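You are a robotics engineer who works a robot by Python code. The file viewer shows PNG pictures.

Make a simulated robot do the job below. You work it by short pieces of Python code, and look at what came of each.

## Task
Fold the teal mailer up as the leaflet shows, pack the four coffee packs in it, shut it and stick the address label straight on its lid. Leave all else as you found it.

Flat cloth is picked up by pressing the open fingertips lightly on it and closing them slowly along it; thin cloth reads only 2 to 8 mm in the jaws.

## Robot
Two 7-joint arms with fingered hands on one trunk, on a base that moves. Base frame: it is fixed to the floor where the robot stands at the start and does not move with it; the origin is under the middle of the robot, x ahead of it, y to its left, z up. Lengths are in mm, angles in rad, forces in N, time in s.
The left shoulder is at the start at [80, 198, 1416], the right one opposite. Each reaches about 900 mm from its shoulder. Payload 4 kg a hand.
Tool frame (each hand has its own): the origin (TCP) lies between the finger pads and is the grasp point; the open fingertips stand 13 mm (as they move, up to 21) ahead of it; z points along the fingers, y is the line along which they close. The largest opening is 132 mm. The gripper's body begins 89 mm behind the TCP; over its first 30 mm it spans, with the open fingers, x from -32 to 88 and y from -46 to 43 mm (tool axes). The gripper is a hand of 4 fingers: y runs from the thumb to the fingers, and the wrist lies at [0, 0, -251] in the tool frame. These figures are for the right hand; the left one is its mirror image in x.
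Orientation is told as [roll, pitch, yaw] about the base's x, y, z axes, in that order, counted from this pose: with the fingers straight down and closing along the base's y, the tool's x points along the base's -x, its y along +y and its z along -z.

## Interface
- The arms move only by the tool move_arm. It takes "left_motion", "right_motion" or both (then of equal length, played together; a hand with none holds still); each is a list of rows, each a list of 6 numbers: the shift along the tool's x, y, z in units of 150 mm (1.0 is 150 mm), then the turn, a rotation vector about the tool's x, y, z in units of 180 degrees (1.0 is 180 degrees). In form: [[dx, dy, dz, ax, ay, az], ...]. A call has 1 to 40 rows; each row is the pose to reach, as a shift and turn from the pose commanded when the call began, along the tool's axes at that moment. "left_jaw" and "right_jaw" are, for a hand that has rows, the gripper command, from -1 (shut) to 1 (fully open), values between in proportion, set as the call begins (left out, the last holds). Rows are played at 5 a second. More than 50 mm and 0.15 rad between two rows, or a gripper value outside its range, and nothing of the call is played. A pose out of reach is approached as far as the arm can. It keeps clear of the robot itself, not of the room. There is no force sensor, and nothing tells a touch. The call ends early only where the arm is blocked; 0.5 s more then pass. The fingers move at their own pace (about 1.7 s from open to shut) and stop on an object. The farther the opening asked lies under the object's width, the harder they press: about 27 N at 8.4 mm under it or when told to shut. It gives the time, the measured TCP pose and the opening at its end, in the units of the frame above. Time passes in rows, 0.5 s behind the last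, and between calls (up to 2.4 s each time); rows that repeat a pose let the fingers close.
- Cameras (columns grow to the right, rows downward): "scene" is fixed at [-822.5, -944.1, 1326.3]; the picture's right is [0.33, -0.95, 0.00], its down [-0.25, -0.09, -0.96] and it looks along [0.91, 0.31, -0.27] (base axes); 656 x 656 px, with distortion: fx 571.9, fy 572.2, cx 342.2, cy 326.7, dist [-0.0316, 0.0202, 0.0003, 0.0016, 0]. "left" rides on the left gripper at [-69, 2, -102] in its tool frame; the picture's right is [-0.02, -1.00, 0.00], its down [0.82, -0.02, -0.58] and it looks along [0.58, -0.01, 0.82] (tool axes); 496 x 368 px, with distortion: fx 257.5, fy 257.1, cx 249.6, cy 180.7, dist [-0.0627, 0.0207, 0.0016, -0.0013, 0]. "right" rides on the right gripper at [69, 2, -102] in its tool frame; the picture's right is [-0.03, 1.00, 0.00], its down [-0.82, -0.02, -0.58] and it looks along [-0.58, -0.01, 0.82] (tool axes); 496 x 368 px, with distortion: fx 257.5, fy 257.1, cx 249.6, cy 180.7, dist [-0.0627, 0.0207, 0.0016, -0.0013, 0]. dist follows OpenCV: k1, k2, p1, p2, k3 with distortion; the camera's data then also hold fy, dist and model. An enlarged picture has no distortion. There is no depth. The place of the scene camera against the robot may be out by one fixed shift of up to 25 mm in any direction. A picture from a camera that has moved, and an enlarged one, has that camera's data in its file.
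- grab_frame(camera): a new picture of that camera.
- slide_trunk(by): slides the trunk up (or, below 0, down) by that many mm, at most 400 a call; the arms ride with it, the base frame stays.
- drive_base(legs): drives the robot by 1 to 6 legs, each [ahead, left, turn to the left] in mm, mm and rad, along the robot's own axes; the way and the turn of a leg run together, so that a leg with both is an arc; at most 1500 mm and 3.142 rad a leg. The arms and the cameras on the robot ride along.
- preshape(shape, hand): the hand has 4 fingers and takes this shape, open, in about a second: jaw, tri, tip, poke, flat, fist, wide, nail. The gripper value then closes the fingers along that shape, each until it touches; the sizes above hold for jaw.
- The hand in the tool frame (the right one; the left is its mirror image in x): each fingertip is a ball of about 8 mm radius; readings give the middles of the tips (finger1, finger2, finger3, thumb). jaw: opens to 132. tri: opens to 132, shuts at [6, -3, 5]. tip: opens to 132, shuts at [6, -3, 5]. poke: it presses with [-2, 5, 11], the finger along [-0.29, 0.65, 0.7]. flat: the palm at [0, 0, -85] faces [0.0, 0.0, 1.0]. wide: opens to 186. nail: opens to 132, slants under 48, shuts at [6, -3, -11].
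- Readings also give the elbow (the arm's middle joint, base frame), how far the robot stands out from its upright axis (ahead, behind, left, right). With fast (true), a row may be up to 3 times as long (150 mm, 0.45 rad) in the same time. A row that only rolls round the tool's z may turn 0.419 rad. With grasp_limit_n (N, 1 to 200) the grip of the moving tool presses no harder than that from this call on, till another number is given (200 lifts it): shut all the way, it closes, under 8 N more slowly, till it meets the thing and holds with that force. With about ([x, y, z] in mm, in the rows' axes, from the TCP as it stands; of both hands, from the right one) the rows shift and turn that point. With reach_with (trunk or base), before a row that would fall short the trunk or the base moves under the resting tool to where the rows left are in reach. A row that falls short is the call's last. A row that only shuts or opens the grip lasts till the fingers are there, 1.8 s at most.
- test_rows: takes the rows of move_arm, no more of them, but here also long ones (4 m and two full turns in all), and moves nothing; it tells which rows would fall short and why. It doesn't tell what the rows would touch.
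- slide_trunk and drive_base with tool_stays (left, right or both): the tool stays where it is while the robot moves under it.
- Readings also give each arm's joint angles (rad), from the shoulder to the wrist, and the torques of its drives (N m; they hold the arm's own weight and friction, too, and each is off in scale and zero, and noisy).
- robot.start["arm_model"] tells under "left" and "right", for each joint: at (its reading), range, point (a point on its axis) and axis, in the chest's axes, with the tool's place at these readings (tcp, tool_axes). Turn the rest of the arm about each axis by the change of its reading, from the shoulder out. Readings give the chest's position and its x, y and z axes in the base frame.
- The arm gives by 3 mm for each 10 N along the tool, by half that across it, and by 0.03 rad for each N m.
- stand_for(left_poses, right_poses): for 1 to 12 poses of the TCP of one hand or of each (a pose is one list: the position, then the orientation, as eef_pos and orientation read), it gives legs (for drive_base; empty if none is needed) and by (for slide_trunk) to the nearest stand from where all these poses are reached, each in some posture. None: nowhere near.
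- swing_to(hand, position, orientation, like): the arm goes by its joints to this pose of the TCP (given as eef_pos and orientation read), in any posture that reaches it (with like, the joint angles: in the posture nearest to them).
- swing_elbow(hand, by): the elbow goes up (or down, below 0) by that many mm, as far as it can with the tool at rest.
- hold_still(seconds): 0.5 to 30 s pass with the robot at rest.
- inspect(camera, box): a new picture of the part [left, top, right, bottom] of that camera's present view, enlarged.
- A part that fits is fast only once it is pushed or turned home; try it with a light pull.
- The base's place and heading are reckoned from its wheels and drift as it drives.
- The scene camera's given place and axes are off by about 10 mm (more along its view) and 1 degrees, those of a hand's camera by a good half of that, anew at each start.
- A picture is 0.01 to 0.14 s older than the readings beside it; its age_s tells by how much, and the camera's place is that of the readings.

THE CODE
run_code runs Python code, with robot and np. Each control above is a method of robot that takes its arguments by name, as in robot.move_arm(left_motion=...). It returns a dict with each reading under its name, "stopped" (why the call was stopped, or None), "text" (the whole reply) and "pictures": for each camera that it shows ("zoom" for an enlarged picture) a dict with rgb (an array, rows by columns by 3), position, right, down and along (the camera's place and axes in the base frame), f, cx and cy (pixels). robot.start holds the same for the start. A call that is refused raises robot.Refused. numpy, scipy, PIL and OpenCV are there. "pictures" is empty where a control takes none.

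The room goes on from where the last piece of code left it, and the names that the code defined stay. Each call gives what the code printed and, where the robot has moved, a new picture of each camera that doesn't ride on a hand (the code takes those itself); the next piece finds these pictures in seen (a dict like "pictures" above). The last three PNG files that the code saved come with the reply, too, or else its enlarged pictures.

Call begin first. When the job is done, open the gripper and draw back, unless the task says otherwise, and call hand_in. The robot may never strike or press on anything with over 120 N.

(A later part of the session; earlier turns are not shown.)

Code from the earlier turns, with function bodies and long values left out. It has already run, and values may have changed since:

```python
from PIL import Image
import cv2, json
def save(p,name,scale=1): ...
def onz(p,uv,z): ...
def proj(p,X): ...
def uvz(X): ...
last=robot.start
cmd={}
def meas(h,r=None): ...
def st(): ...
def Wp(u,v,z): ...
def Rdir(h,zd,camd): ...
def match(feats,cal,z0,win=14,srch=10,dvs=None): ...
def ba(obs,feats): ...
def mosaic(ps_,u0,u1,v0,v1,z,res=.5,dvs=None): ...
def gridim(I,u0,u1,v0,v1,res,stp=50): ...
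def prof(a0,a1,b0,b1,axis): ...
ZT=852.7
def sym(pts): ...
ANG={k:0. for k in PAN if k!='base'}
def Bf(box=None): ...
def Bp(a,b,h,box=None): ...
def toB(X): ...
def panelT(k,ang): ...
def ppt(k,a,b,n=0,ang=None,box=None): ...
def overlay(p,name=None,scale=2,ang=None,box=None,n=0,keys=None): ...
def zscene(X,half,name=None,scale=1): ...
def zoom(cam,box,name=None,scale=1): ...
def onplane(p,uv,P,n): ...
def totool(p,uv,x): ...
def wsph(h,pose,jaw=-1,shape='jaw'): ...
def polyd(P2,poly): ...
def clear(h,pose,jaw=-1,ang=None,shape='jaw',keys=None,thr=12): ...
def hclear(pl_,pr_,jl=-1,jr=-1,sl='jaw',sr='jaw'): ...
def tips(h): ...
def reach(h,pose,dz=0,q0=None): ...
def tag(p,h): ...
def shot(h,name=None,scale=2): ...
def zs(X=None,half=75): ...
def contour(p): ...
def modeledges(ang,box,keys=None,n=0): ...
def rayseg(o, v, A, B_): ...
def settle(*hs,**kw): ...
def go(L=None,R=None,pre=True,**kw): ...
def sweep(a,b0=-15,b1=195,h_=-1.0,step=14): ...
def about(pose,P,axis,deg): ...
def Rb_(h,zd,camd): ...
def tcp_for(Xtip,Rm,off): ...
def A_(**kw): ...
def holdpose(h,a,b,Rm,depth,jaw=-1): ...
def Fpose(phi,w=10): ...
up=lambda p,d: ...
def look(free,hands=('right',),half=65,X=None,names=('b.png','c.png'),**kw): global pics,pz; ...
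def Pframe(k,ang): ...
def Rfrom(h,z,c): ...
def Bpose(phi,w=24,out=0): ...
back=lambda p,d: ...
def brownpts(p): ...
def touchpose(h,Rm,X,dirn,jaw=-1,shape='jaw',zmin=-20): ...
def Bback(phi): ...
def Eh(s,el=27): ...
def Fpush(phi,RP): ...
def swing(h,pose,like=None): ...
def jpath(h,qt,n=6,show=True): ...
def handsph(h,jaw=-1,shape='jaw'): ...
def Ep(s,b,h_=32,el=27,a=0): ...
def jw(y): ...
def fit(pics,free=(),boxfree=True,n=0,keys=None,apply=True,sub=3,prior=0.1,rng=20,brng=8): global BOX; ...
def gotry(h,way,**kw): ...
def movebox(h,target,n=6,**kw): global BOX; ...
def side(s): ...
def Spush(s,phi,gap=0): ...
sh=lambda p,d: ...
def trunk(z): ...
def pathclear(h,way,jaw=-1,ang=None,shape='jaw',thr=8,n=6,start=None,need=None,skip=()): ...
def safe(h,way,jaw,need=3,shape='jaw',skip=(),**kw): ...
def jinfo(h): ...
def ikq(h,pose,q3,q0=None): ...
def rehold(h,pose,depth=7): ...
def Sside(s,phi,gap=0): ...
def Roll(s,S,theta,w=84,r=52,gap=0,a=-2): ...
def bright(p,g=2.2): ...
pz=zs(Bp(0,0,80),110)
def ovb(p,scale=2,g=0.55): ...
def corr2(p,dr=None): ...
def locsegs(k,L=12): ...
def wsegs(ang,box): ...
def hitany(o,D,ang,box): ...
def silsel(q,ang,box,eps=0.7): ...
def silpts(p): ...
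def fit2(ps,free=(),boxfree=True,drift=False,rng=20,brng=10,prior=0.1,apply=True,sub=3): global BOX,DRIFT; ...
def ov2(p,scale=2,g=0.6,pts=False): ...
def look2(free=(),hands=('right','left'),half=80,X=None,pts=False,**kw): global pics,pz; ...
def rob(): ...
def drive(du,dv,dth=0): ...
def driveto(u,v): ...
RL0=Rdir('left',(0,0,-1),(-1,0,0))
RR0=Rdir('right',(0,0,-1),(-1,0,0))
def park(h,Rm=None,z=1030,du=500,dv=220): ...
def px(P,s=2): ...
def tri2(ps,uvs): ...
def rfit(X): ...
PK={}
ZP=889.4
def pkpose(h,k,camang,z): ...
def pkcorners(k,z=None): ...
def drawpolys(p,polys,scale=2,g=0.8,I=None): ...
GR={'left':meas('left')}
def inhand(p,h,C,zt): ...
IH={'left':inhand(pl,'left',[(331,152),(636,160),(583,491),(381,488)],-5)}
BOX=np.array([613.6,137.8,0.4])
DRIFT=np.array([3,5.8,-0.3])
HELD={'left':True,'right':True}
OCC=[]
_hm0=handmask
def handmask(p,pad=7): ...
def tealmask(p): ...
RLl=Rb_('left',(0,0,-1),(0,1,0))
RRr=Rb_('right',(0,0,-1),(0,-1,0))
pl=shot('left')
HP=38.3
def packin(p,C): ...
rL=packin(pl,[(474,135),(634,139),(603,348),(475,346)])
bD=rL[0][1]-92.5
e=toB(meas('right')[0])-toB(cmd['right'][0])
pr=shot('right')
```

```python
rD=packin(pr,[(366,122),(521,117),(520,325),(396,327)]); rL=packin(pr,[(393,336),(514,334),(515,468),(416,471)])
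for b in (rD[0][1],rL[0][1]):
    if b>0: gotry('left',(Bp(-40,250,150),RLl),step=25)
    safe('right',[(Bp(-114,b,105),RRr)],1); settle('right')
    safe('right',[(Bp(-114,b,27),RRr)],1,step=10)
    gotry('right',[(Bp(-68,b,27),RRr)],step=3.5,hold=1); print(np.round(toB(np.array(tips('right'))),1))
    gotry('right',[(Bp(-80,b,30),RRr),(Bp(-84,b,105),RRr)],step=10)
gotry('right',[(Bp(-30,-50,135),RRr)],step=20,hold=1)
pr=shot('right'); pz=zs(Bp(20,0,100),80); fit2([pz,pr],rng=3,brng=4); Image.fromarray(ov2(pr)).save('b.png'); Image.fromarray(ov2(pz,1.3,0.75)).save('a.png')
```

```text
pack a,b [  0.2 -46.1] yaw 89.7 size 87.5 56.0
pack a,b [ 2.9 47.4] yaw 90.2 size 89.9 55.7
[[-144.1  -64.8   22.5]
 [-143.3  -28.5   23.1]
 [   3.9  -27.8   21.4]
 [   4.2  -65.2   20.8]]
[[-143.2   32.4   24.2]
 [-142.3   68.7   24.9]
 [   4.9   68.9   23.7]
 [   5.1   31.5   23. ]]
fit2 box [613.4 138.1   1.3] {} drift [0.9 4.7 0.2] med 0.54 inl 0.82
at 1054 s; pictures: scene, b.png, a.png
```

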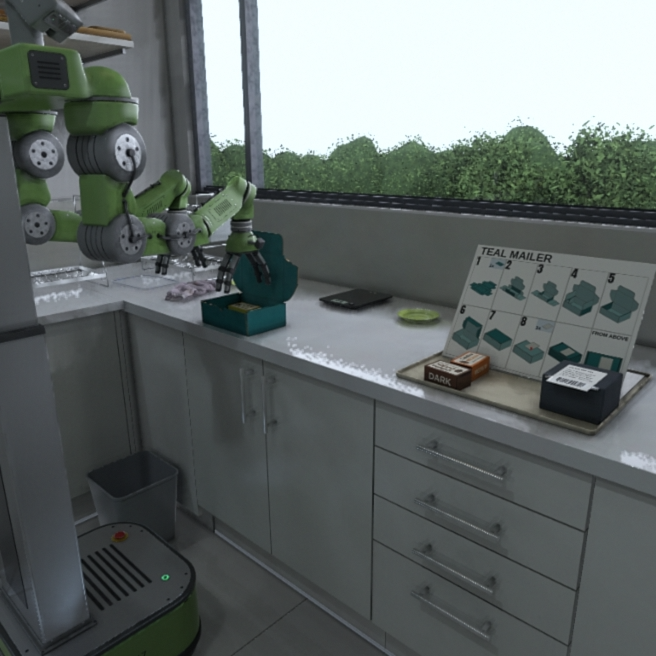

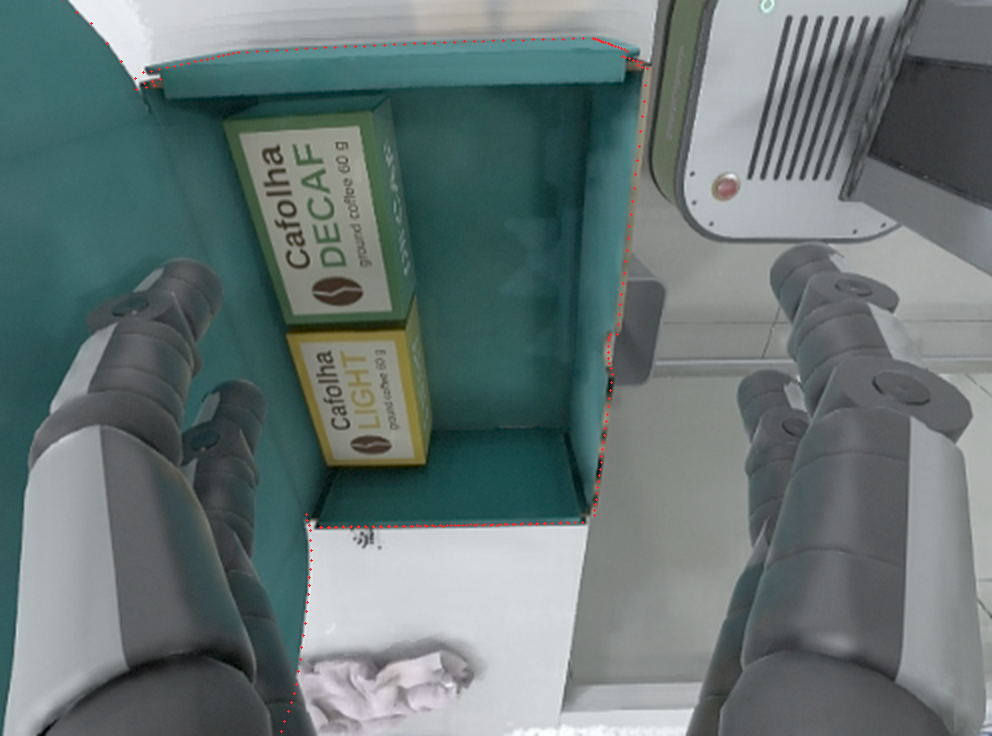

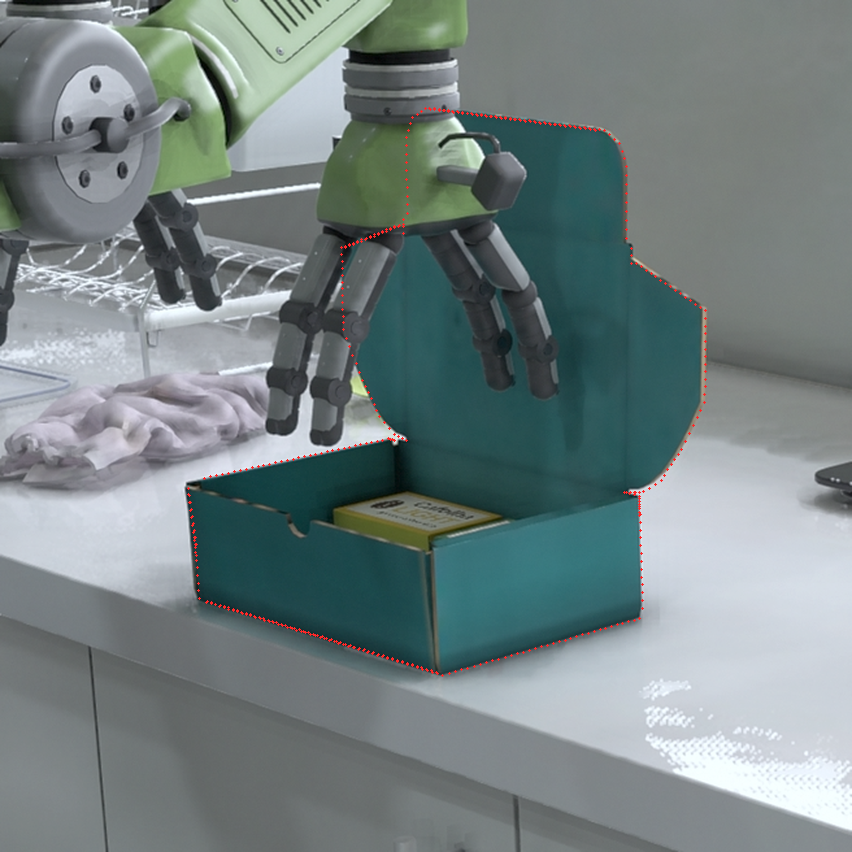

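```python
rD=packin(pr,[(223,119),(378,113),(407,321),(287,323)]); rL=packin(pr,[(286,332),(408,330),(425,463),(327,465)])
RRl=Rdir('right',(0,0,-1),(0,1,0))
go(L=park('left',RL0,z=1010,du=510,dv=220),R=park('right',RR0,z=1010,du=510,dv=240),step=25,lj=76/66-1,rj=76/66-1)
driveto(70,-590)
gotry('left',[pkpose('left','MEDIUM',180,1000)],step=30,astep=0.1)
gotry('left',[pkpose('left','MEDIUM',180,ZP+45)],step=15); settle('left'); st()
pl=shot('left'); Image.fromarray(drawpolys(pl,[pkcorners(k) for k in ('DARK','MEDIUM')])).save('a.png')
```

```text
pack a,b [ 39.  -45.5] yaw 89.7 size 88.4 56.6
pack a,b [40.8 48.3] yaw 89.2 size 89.4 56.8
robot [  71.7 -598. ] -0.392 []
left uvz [ 696.4 -579.5  934.2] err [-0.4  1.2 -0.2] aerr 0.004 grip 75.9 q [-0.32, 0.6, 0.74, 0.39, 0.74, -2.13, -0.47]
right uvz [ 580.6 -829.3 1008.6] err [ 1.3 -3.2 -1.2] aerr 0.003 grip 76.3 q [0.08, -0.23, 1.69, 0.51, 1.06, -2.6, -0.59]
t 1066.8 base [-163.5, -579.6, -0.392] chest [-161.1, -579.8, 1319.5]
at 1067 s; pictures: scene, a.png
```

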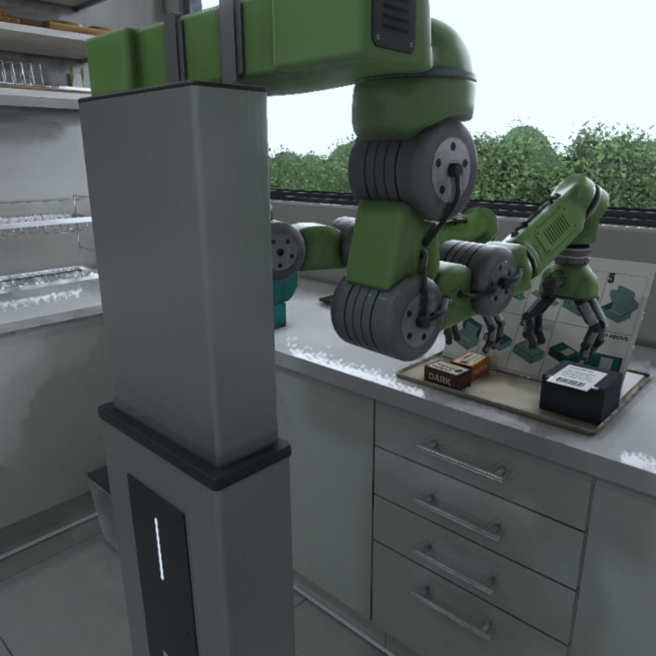

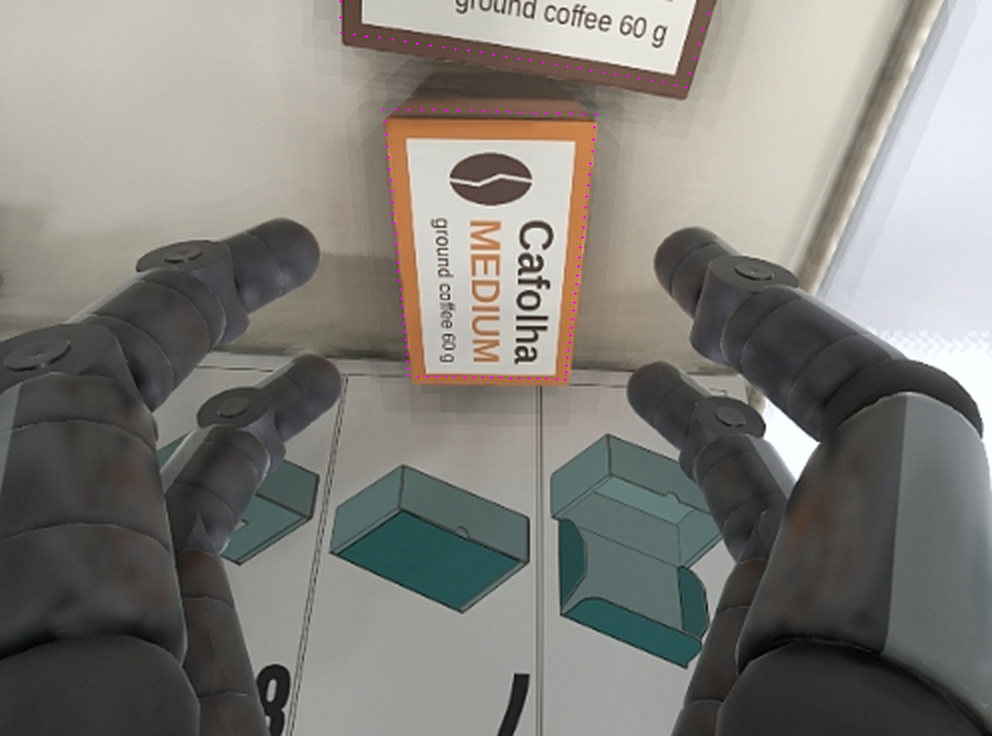

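```python
r=rfit(uvz(onz(corr2(pl),px([(386,117),(597,122),(570,386),(412,383)]),ZP))); print(r); d=r[0]-PK['MEDIUM'][0]; PK['MEDIUM']=r; PK['DARK']=(PK['DARK'][0]+d,)+tuple(PK['DARK'][1:])
gotry('left',[pkpose('left','MEDIUM',180,ZP+10)],step=8); settle('left'); gotry('left',[pkpose('left','MEDIUM',180,ZP+0.3)],step=3,hold=2); st()
gotry('left',cmd['left'],lj=-1,hold=8,grasp_limit_n=8); st(); GR['left']=meas('left'); print(np.round(uvz(np.array(tips('left'))),1))
gotry('left',up(cmd['left'],6),step=3,hold=3); print(last['left_grip_width'])
pl=shot('left','a.png'); save(zs(Wp(700,-580,900),45),'b.png',1.3)
```

```text
(array([ 699.4, -579.5]), np.float64(3.1634103434789864), np.float64(89.27559455461903), np.float64(56.645424635696614))
left uvz [ 699.5 -578.9  891.1] err [0.1 0.6 1.4] aerr 0.005 grip 75.9 q [-0.32, 0.63, 0.6, 0.4, 0.65, -1.99, -0.54]
right uvz [ 580.6 -829.3 1008.6] err [ 1.3 -3.2 -1.2] aerr 0.003 grip 76.3 q [0.08, -0.23, 1.69, 0.52, 1.06, -2.6, -0.59]
t 1070.0 base [-163.5, -579.6, -0.392] chest [-161.0, -579.8, 1319.5]
left uvz [ 699.4 -578.9  890.8] err [-0.   0.6  1.1] aerr 0.005 grip 51.2 q [-0.32, 0.63, 0.6, 0.4, 0.65, -1.99, -0.54]
right uvz [ 580.5 -829.2 1008.7] err [ 1.3 -3.1 -1.1] aerr 0.003 grip 76.3 q [0.08, -0.23, 1.69, 0.52, 1.06, -2.6, -0.59]
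t 1072.8 base [-163.5, -579.6, -0.392] chest [-161.0, -579.8, 1319.5]
[[ 682.8 -613.1  886.2]
 [ 719.4 -611.3  885.6]
 [ 714.9 -545.1  885.4]
 [ 678.8 -547.4  885.7]]
51.2
at 1074 s; pictures: scene, a.png, b.png
```

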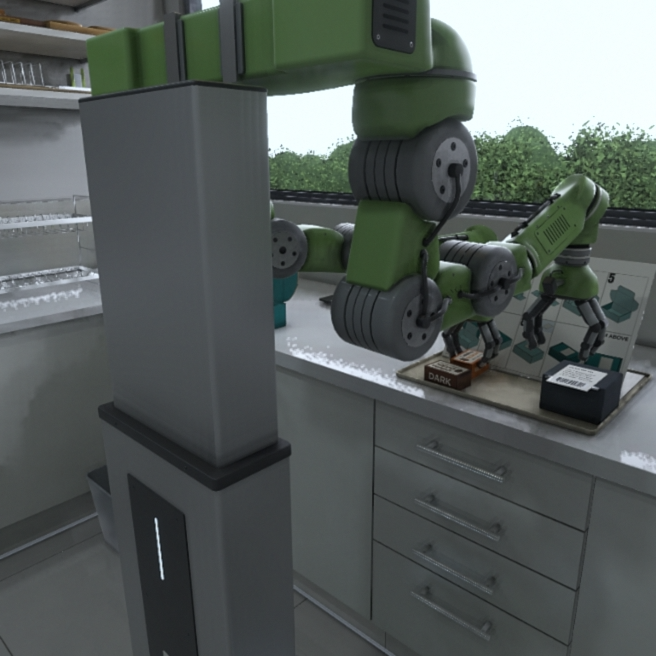

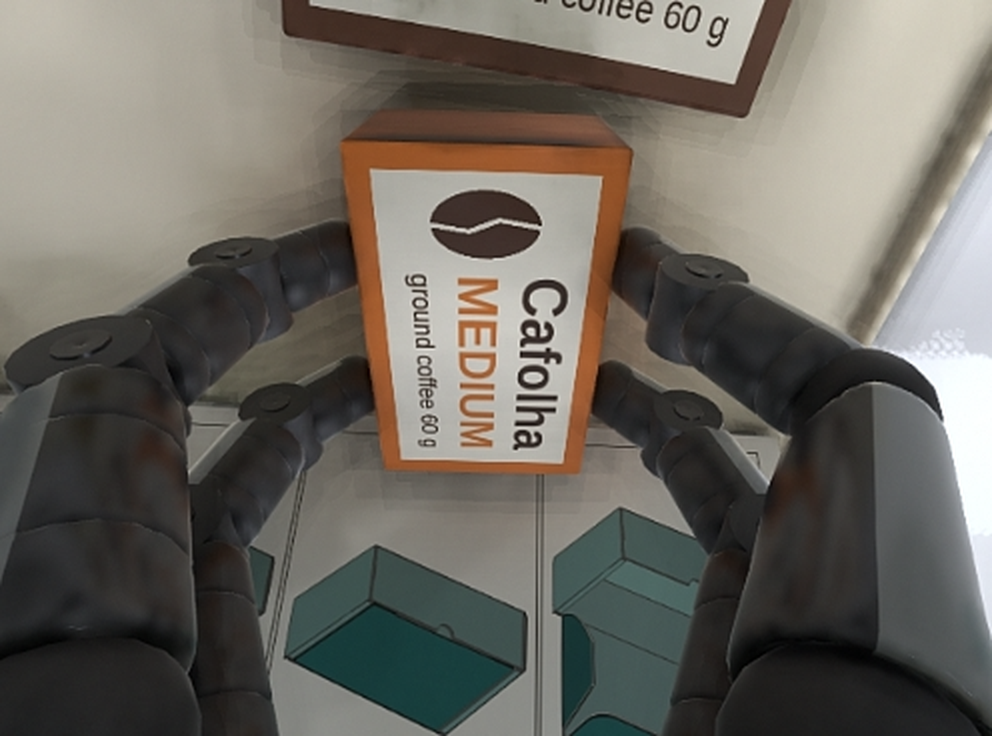

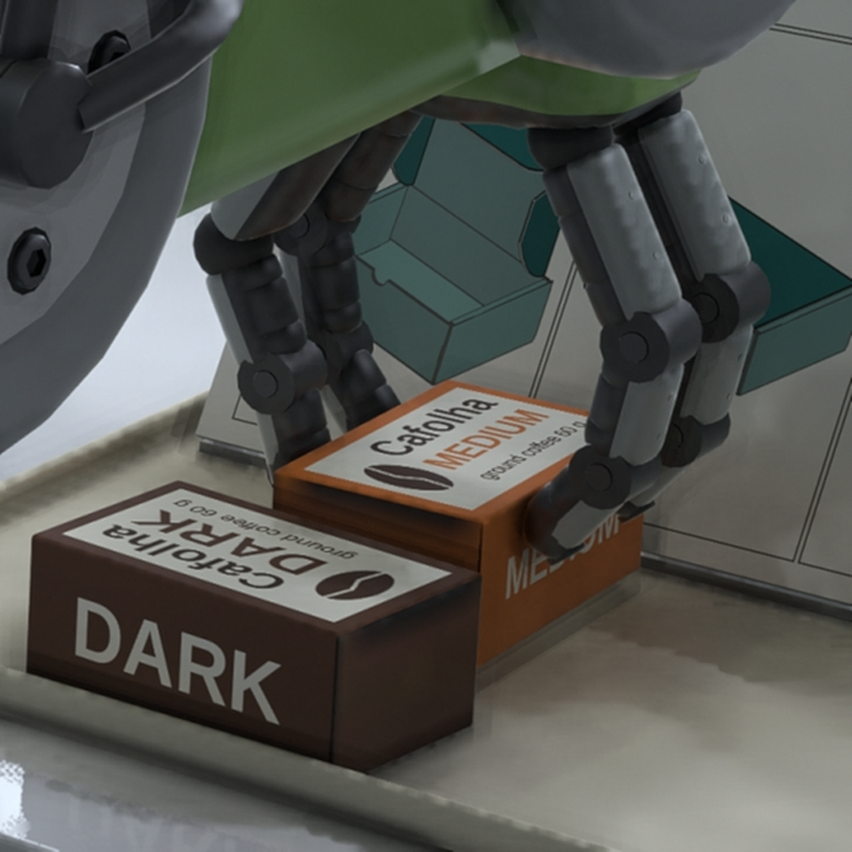

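```python
IH['left']=inhand(pl,'left',[(342,141),(633,149),(580,474),(386,470)],1.4); HELD['left']=True
gotry('left',sh(cmd['left'],Wp(0,0,45)),step=9); gotry('left',sh(cmd['left'],Wp(-30,20,60)),step=15)
gotry('left',park('left',Rdir('left',(0,0,-1),(0,1,0)),z=1010,du=515,dv=250),step=22,astep=0.1); print(last['left_grip_width'])
gotry('right',[pkpose('right','DARK',90,1000)],step=30,astep=0.12,rj=72/66-1)
gotry('right',[pkpose('right','DARK',90,ZP+40)],step=15); settle('right'); st()
pr=shot('right'); Image.fromarray(drawpolys(pr,[pkcorners(k) for k in ('DARK',)])).save('a.png')
```

```text
in hand [array([1.1, 0.5]), np.float64(-0.1), np.float64(89.6), np.float64(55.6)]
51.2
left uvz [ 586.9 -348.7 1012.1] err [ 0.1 -0.8  2.1] aerr 0.005 grip 51.2 q [0.11, -0.12, 1.54, 0.64, 1.3, -2.87, -1.95]
right uvz [ 614.6 -572.9  930.4] err [-0.1  0.4  1. ] aerr 0.006 grip 71.5 q [-0.44, 0.2, 1.27, 0.27, 0.77, -2.18, 1.27]
t 1086.5 base [-163.5, -579.6, -0.392] chest [-159.8, -577.7, 1307.3]
at 1087 s; pictures: scene, a.png
```

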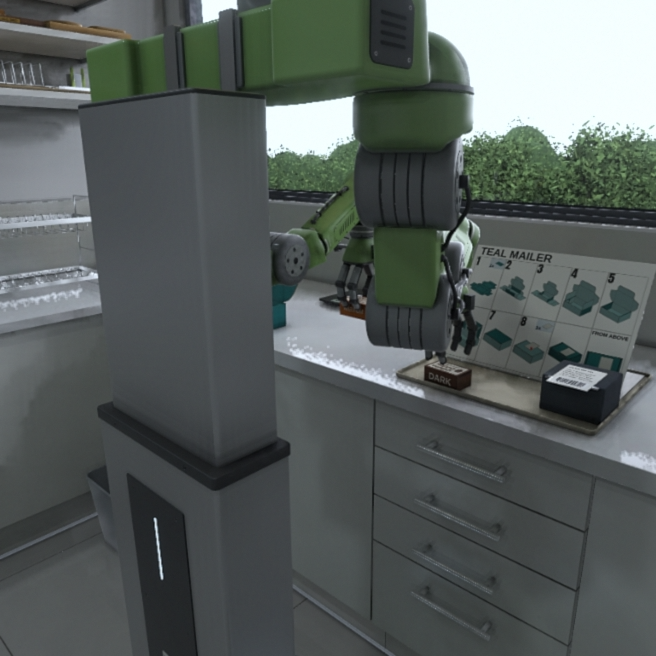

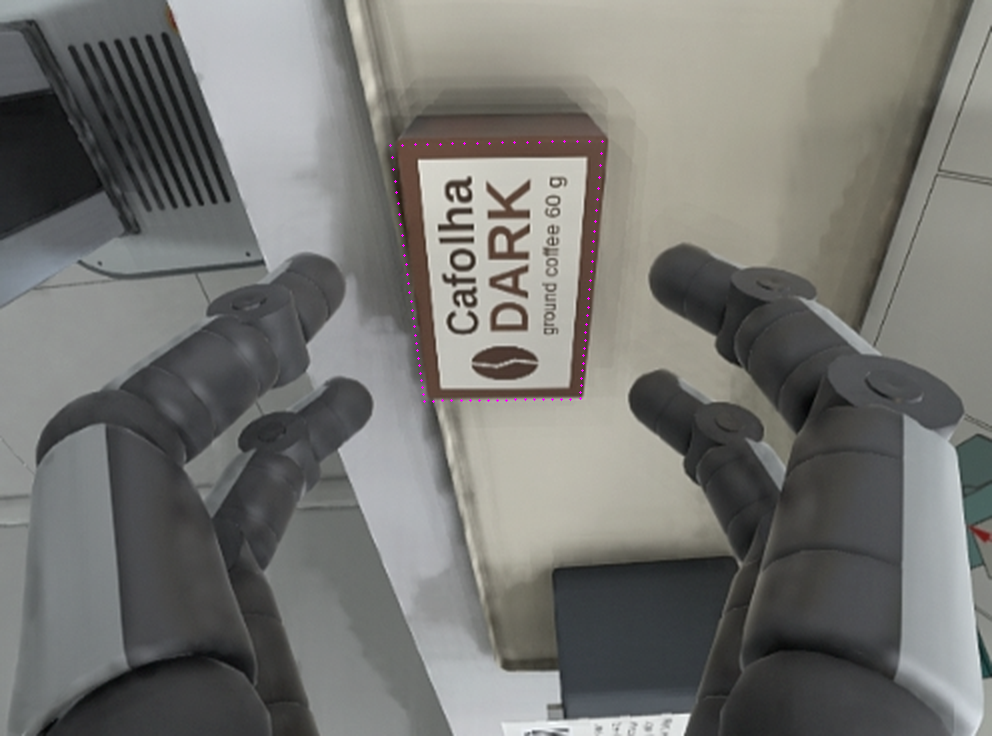

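```python
r=rfit(uvz(onz(corr2(pr),px([(397,138),(607,137),(582,397),(426,399)]),ZP))); print(r); PK['DARK']=r
gotry('right',[pkpose('right','DARK',90,ZP+10)],step=8); settle('right'); gotry('right',[pkpose('right','DARK',90,ZP+0.0)],step=3,hold=2)
gotry('right',cmd['right'],rj=-1,hold=8,grasp_limit_n=8); st(); GR['right']=meas('right'); print(np.round(uvz(np.array(tips('right'))),1))
gotry('right',up(cmd['right'],6),step=3,hold=3); w=last['right_grip_width']; print(w); assert w>48
pr=shot('right','c.png'); HELD['right']=True
gotry('right',up(cmd['right'],110),step=12)
gotry('right',[(Wp(585,-720,1010),RR0),park('right',Rdir('right',(0,0,-1),(0,-1,0)),z=1010,du=515,dv=240)],step=22,astep=0.1); print(last['right_grip_width'])
driveto(55,131)
RLl=Rb_('left',(0,0,-1),(0,1,0)); RRr=Rb_('right',(0,0,-1),(0,-1,0))
go(L=(Bp(-25,130,140),RLl),R=(Bp(-25,-130,140),RRr),step=20,hold=2)
print(BOX,DRIFT); look2((),drift=True,rng=4,brng=15); st()
```

```text
(array([ 616. , -572.4]), np.float64(85.63685000847227), np.float64(88.6267659461152), np.float64(55.69572134452837))
left uvz [ 587.  -348.7 1012. ] err [ 0.2 -0.8  2. ] aerr 0.005 grip 51.2 q [0.11, -0.12, 1.54, 0.64, 1.3, -2.87, -1.95]
right uvz [ 615.6 -572.1  888.1] err [-0.3  0.2 -1.3] aerr 0.008 grip 50.3 q [-0.44, 0.19, 1.18, 0.31, 0.69, -2.06, 1.21]
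t 1092.4 base [-163.5, -579.6, -0.392] chest [-159.7, -577.6, 1307.3]
[[ 650.3 -557.3  882.9]
 [ 647.5 -592.3  883.1]
 [ 581.2 -587.5  882. ]
 [ 584.6 -550.6  882.5]]
50.3
Traceback (most recent call last):
  File "code144", line 7, in <module>
    gotry('right',[(Wp(585,-720,1010),RR0),park('right',Rdir('right',(0,0,-1),(0,-1,0)),z=1010,du=515,dv=240)],step=22,astep=0.1); print(last['right_grip_width'])
    ~~~~~^^^^^^^^^^^^^^^^^^^^^^^^^^^^^^^^^^^^^^^^^^^^^^^^^^^^^^^^^^^^^^^^^^^^^^^^^^^^^^^^^^^^^^^^^^^^^^^^^^^^^^^^^^^^^^^^^^^^^^^^
  File "code77", line 5, in gotry
    return go(**{('L' if h=='left' else 'R'):way},**kw)
  File "code29", line 9, in go
    if 'every row is in reach' not in t: raise RuntimeError('PRETEST '+' | '.join(l for l in t.split('\n') if 'fingertips' not in l))
                                         ^^^^^^^^^^^^^^^^^^^^^^^^^^^^^^^^^^^^^^^^^^^^^^^^^^^^^^^^^^^^^^^^^^^^^^^^^^^^^^^^^^^^^^^^^^^^
RuntimeError: PRETEST right hand would fall short: row 2 (row 2: joint 3, 7 at its end (1 is at the shoulder); short by 29.0 mm and 1.204 rad; another posture of the arm reaches the last pose; with reach_with the robot looks for a place from which the rows are in reach)
at 1096 s; pictures: scene, c.png
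```

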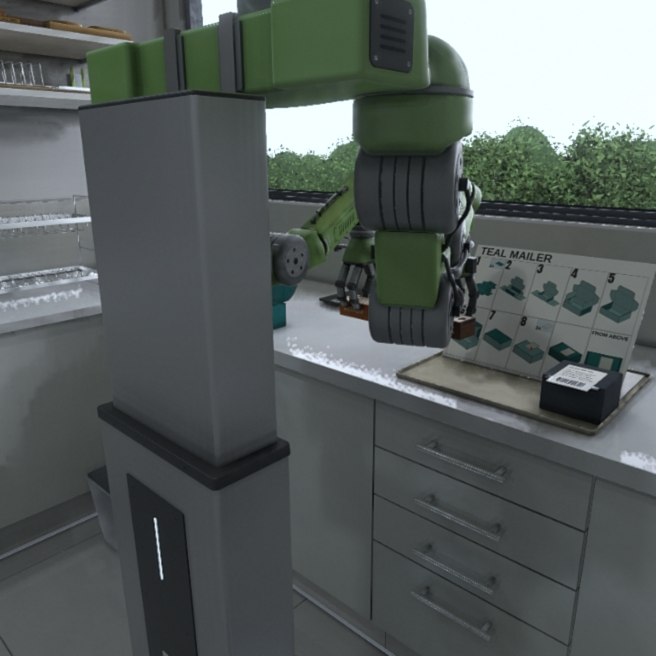

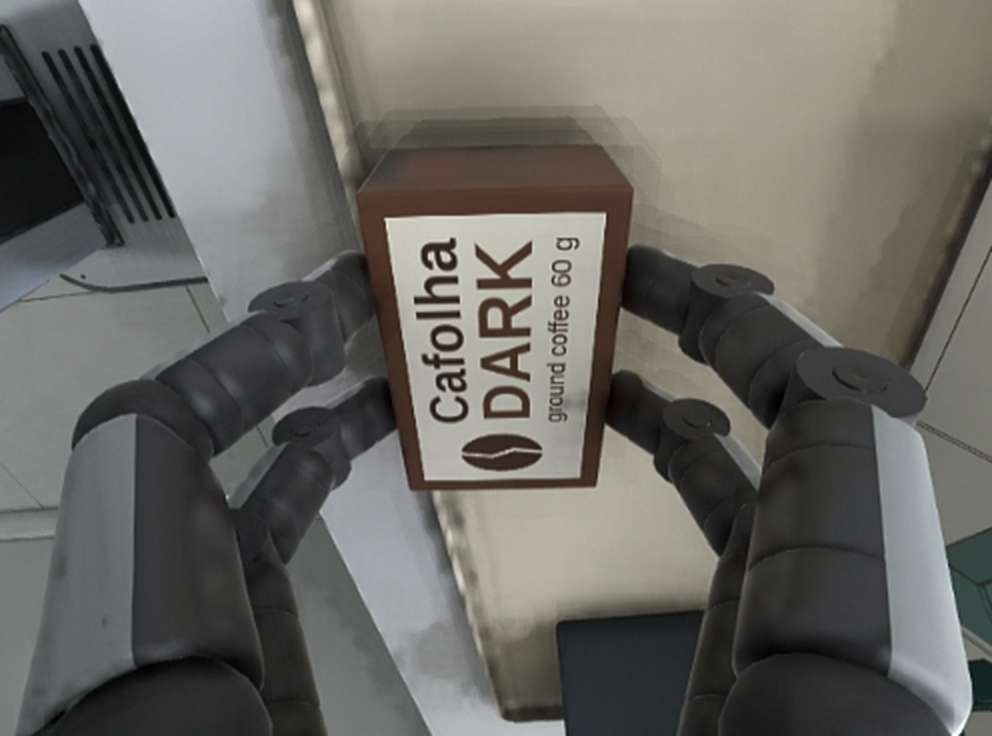

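```python
gotry('right',[pkpose('right','DARK',90,ZP+12)],step=12); settle('right'); gotry('right',[pkpose('right','DARK',90,ZP-0.5)],step=3,hold=2); z0=meas('right')[0][2]
gotry('right',cmd['right'],rj=64/66-1,hold=4)
for i in range(3):
    dz=ZP+1.0-meas('right')[0][2]
    if abs(dz)<0.5: break
    gotry('right',up(cmd['right'],dz),hold=2)
print(z0,meas('right')[0][2])
gotry('right',cmd['right'],rj=-1,hold=8,grasp_limit_n=8); GR['right']=meas('right'); print(np.round(uvz(np.array(tips('right'))),1))
gotry('right',up(cmd['right'],6),step=3,hold=3); w=last['right_grip_width']; print(w); assert w>48
pr=shot('right','c.png'); HELD['right']=True
gotry('right',up(cmd['right'],110),step=12)
gotry('right',[(Wp(585,-720,1010),RR0)],step=22,astep=0.1)
gotry('right',[park('right',Rdir('right',(0,0,-1),(0,-1,0)),z=1010,du=515,dv=240)],step=22,astep=0.1); print(last['right_grip_width'],last['left_grip_width'])
driveto(55,131)
RLl=Rb_('left',(0,0,-1),(0,1,0)); RRr=Rb_('right',(0,0,-1),(0,-1,0))
go(L=(Bp(-25,130,140),RLl),R=(Bp(-25,-130,140),RRr),step=20,hold=2)
print(BOX,DRIFT); look2((),drift=True,rng=4,brng=15); st()
```

```text
889.3 890.7
[[ 652.8 -558.7  884.8]
 [ 649.8 -594.1  885.4]
 [ 583.6 -589.3  885.2]
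 [ 585.7 -552.1  885. ]]
50.4
50.4 50.1
robot [ 54.6 132.6] -0.387 []
[613.4 138.1   1.3] [0.9 4.7 0.2]
fit2 box [618.5 137.    1.7] {} drift [7.6 4.7 1. ] med 0.63 inl 0.71
left uvz [585.2 269.6 991.6] err [-0.1  2.1  0.4] aerr 0.004 grip 50.2 q [-0.14, -0.06, 1.44, 0.64, 1.17, -2.72, -1.82]
right uvz [591.1   8.4 992.6] err [-0.4  0.8  1.4] aerr 0.008 grip 50.4 q [-0.15, -0.03, 1.44, 0.61, 1.16, -2.71, -1.86]
t 1123.8 base [101.4, 101.5, -0.387] chest [105.5, 100.9, 1305.2]
at 1124 s; pictures: scene, c.png, a.png, b.png
```

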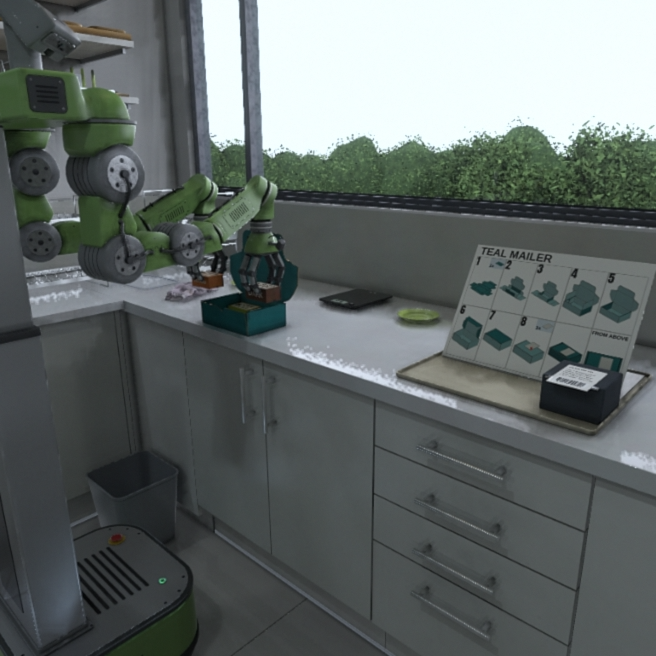

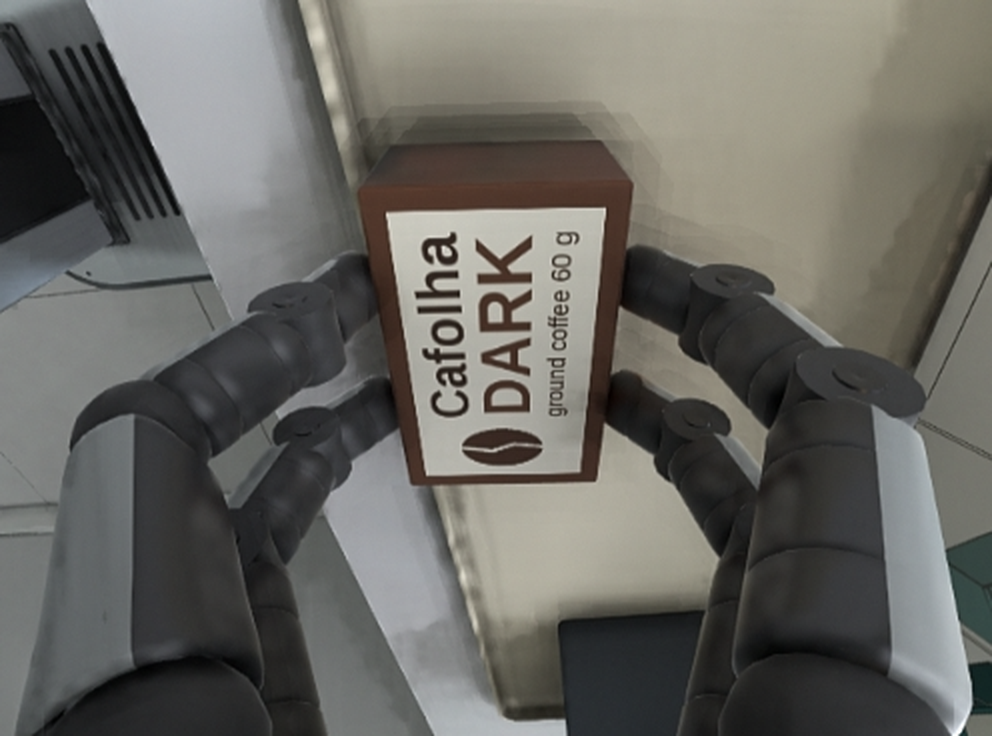

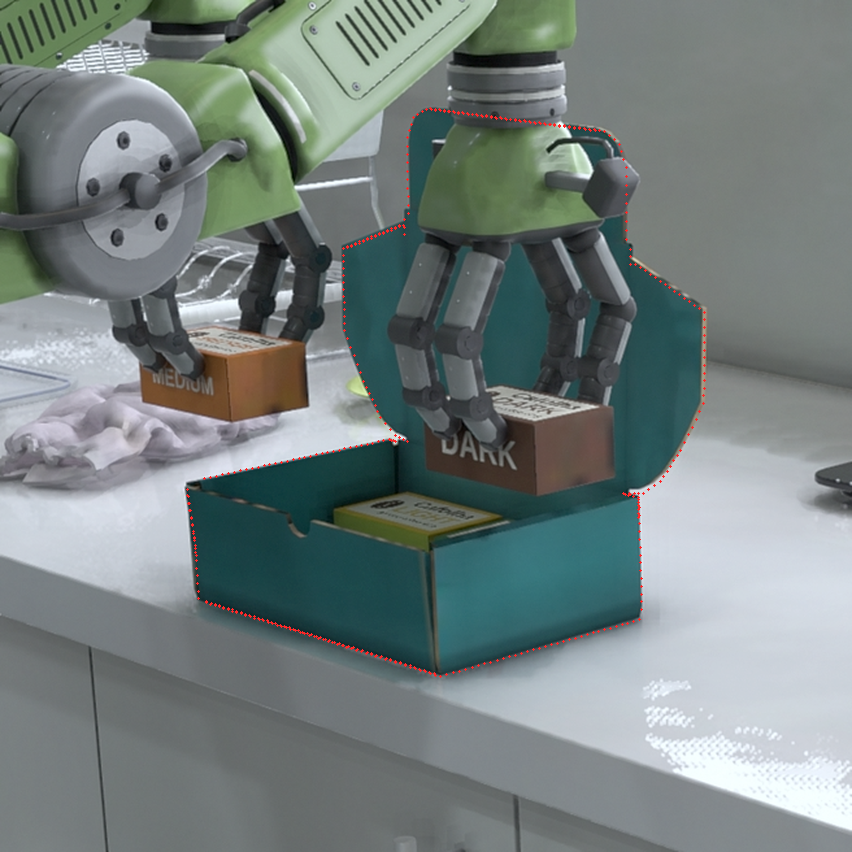

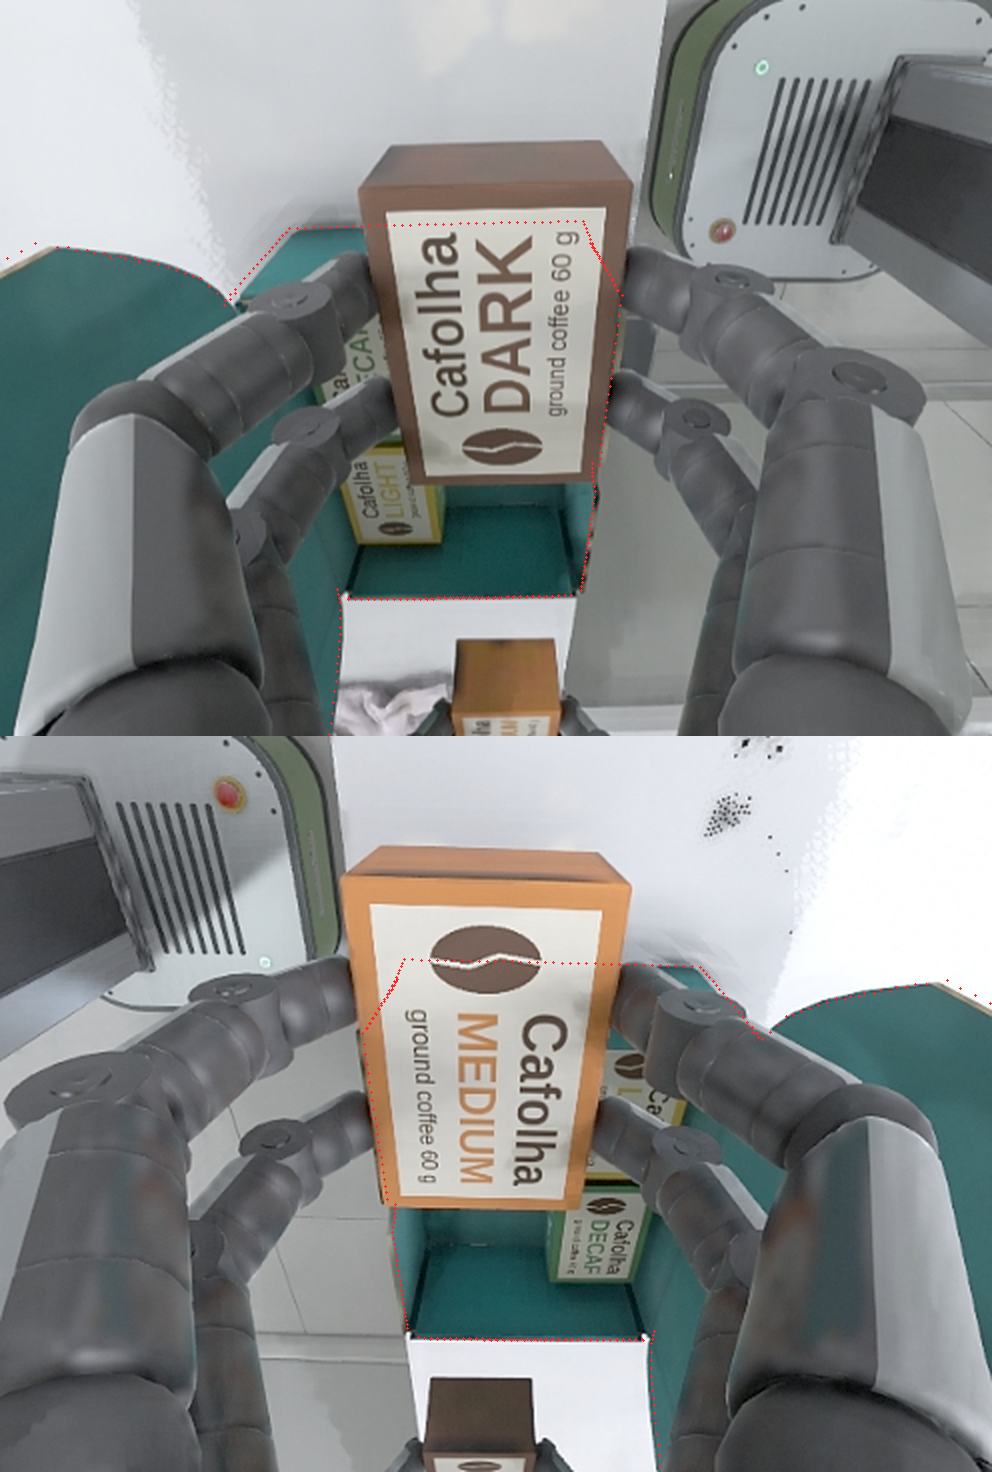

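```python
IH['right']=inhand(pics[0],'right',[(358,186),(633,182),(597,481),(411,485)],1.3); IH['left']=inhand(pics[1],'left',[(341,141),(632,149),(579,474),(386,470)],1.4)
RLl=Rb_('left',(0,0,-1),(0,1,0)); RRr=Rb_('right',(0,0,-1),(0,-1,0))
gotry('right',(Bp(-25,-170,150),RRr),step=20)
gotry('left',[(Bp(-19,47,135),RLl),(Bp(-19,47,85),RLl)],step=15); settle('left'); print(np.round(toB(meas('left')[0]),1))
pl=shot('left'); pr=shot('right'); fit2([pz]+pics+[pl,pr],drift=True,rng=3,brng=3,prior=0.3)
def pkB(a,b,h=HP): return np.array([Bp(a+i*28,b+j*44,h) for i,j in ((1,1),(1,-1),(-1,-1),(-1,1))])
Image.fromarray(drawpolys(pl,[pkB(40.5,47.5),pkB(40,-45.5)],I=ov2(pl))).save('b.png')
```

```text
in hand [array([-2.2,  0.1]), np.float64(-0.2), np.float64(88.2), np.float64(55.1)]
in hand [array([1.7, 0.7]), np.float64(-0.0), np.float64(89.4), np.float64(55.4)]
[-21.2  48.7  85. ]
fit2 box [617.7 138.1   1.4] {} drift [6.8 5.8 0.7] med 0.69 inl 0.65
at 1128 s; pictures: scene, b.png
```

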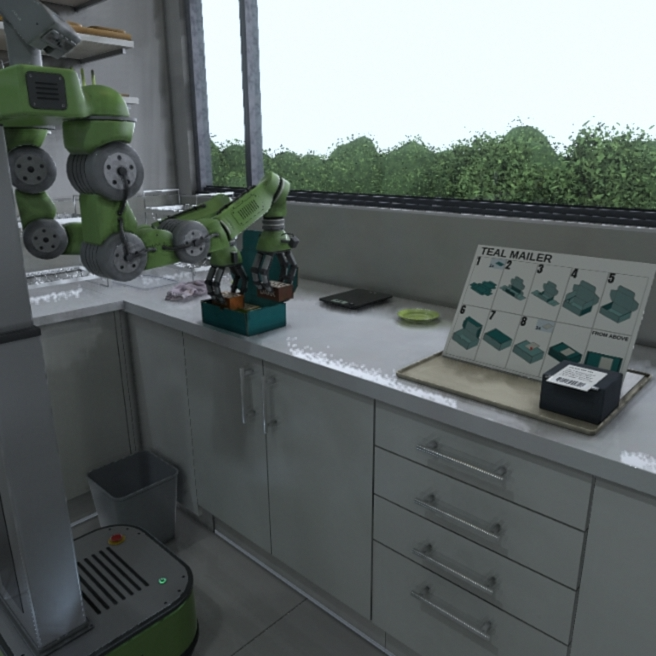

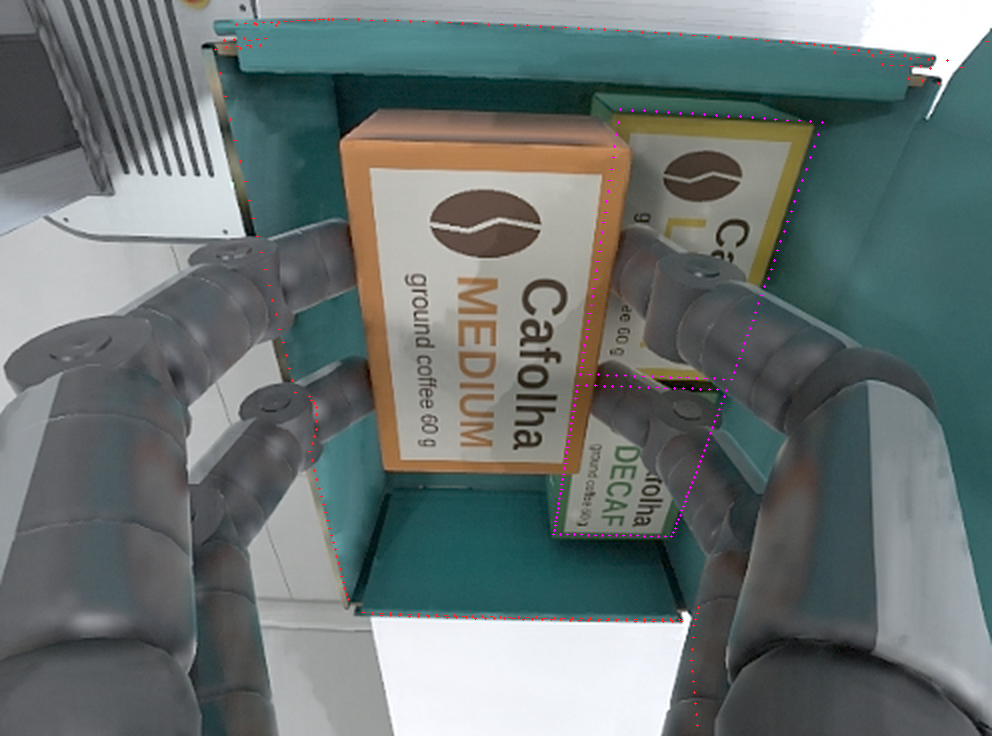

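```python
def goto_m(h,pose,tol=0.7,n=2,axes=(1,1,1),**kw):
    gotry(h,pose,hold=1,**kw)
    for i in range(n):
        e=(toB(pose[0])-toB(meas(h)[0]))*np.array(axes)
        if np.abs(e).max()<tol: break
        gotry(h,sh(cmd[h],Bf()[1]@np.clip(e,-3,3)),hold=2)
    print(h,'at',np.round(toB(meas(h)[0]),1))
RLl=Rb_('left',(0,0,-1),(0,1,0)); RRr=Rb_('right',(0,0,-1),(0,-1,0))
goto_m('left',(Bp(-20.5,47.5,80),RLl),step=3)
def rel(h,d,**kw): gotry(h,sh(cmd[h],Bf()[1]@np.array(d,float)),**kw); print(h,'at',np.round(toB(meas(h)[0]),1),'cmd',np.round(toB(cmd[h][0]),1),last[h+'_grip_width'])
rel('left',(0,0,-18),step=4,hold=1)
rel('left',(6.5,0,0),step=1.5,hold=2)
rel('left',(-1.5,0,0),hold=1)
rel('left',(0,0,-11),step=2,hold=2)
pl=shot('left'); Image.fromarray(drawpolys(pl,[pkB(41.5,47.5),pkB(40,-45.5)],I=ov2(pl))).save('b.png'); save(bright(zs(Bp(0,40,60),40),1.3),'a.png',1.3)
```

```text
left at [-19.4  46.6  81. ]
left at [-19.5  47.6  60.7] cmd [-18.2  46.8  61.5] 50.2
left at [-14.1  47.3  63.1] cmd [-11.7  46.8  61.5] 49.9
left at [-15.5  46.2  62.6] cmd [-13.2  46.8  61.5] 49.9
left at [-14.4  47.5  54.2] cmd [-13.2  46.8  50.5] 49.9
at 1136 s; pictures: scene, b.png, a.png
```

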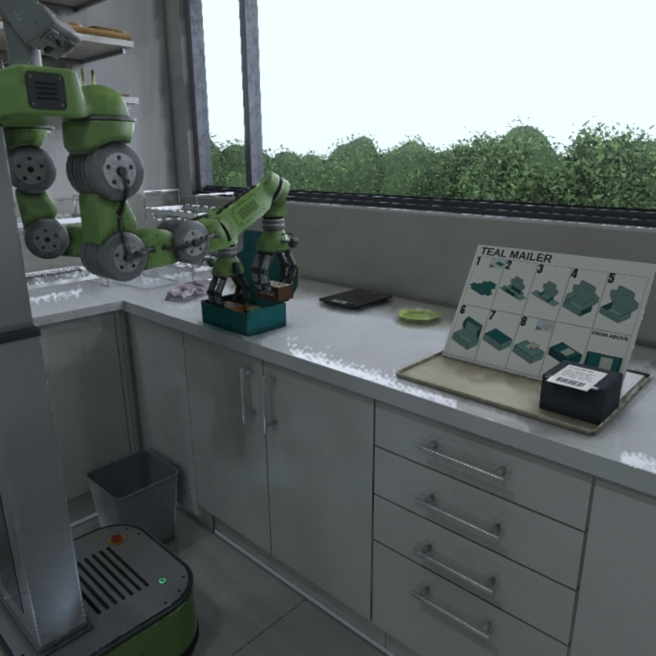

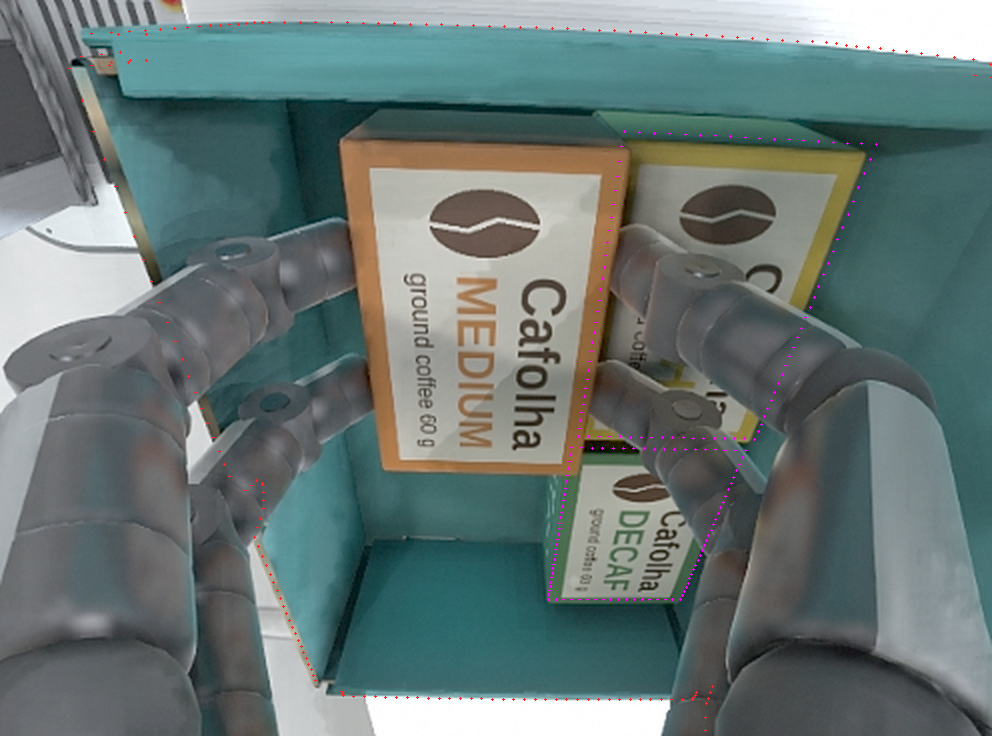

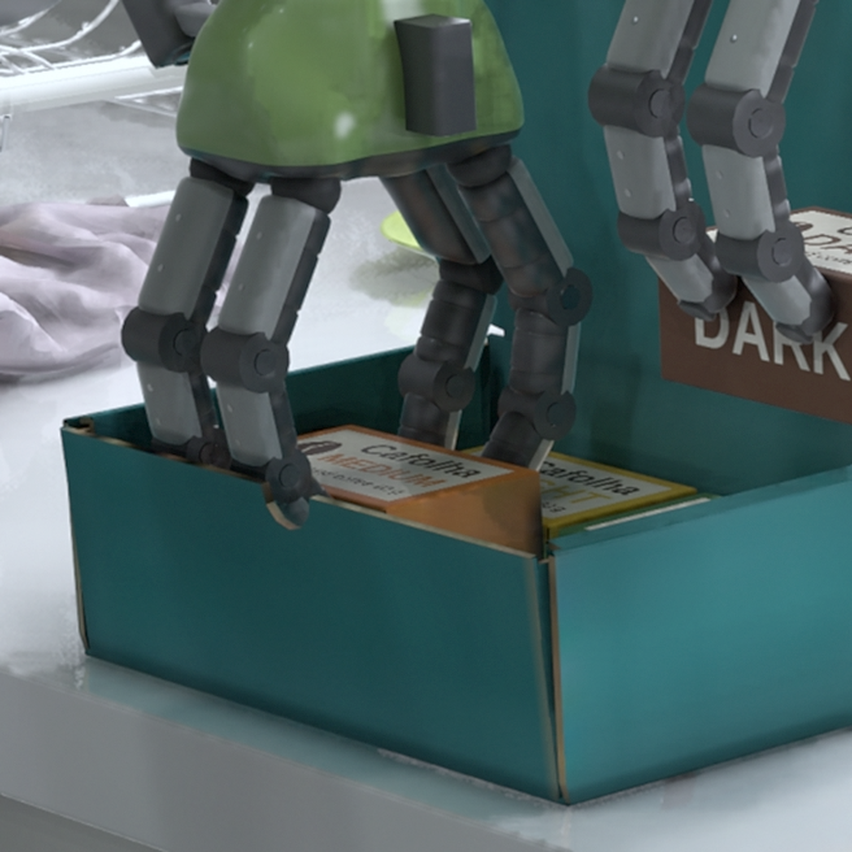

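```python
rel('left',(-1,0,3),hold=1)
gotry('left',cmd['left'],lj=60/66-1,hold=4); HELD['left']=False; print(last['left_grip_width'])
rel('left',(1.5,0,8),step=3); rel('left',(0,0,40),step=10); gotry('left',(Bp(-25,60,130),RLl),step=15); gotry('left',cmd['left'],lj=0.8,hold=4)
pl=shot('left'); pz=zs(Bp(20,0,100),80); fit2([pz,pl],rng=3,brng=3,prior=0.3)
Image.fromarray(drawpolys(pl,[pkB(41.5,47.5),pkB(40,-45.5),pkB(-15,46)],I=ov2(pl))).save('b.png')
```

```text
left at [-15.3  46.6  55.4] cmd [-14.2  46.8  53.5] 49.9
59.9
left at [-13.5  48.1  63.6] cmd [-12.7  46.8  61.5] 59.9
left at [-13.9  47.3 103.2] cmd [-12.7  46.8 101.5] 59.9
fit2 box [618.6 137.7   1.2] {} drift [6.8 5.8 0.7] med 0.59 inl 0.86
at 1144 s; pictures: scene, b.png
```

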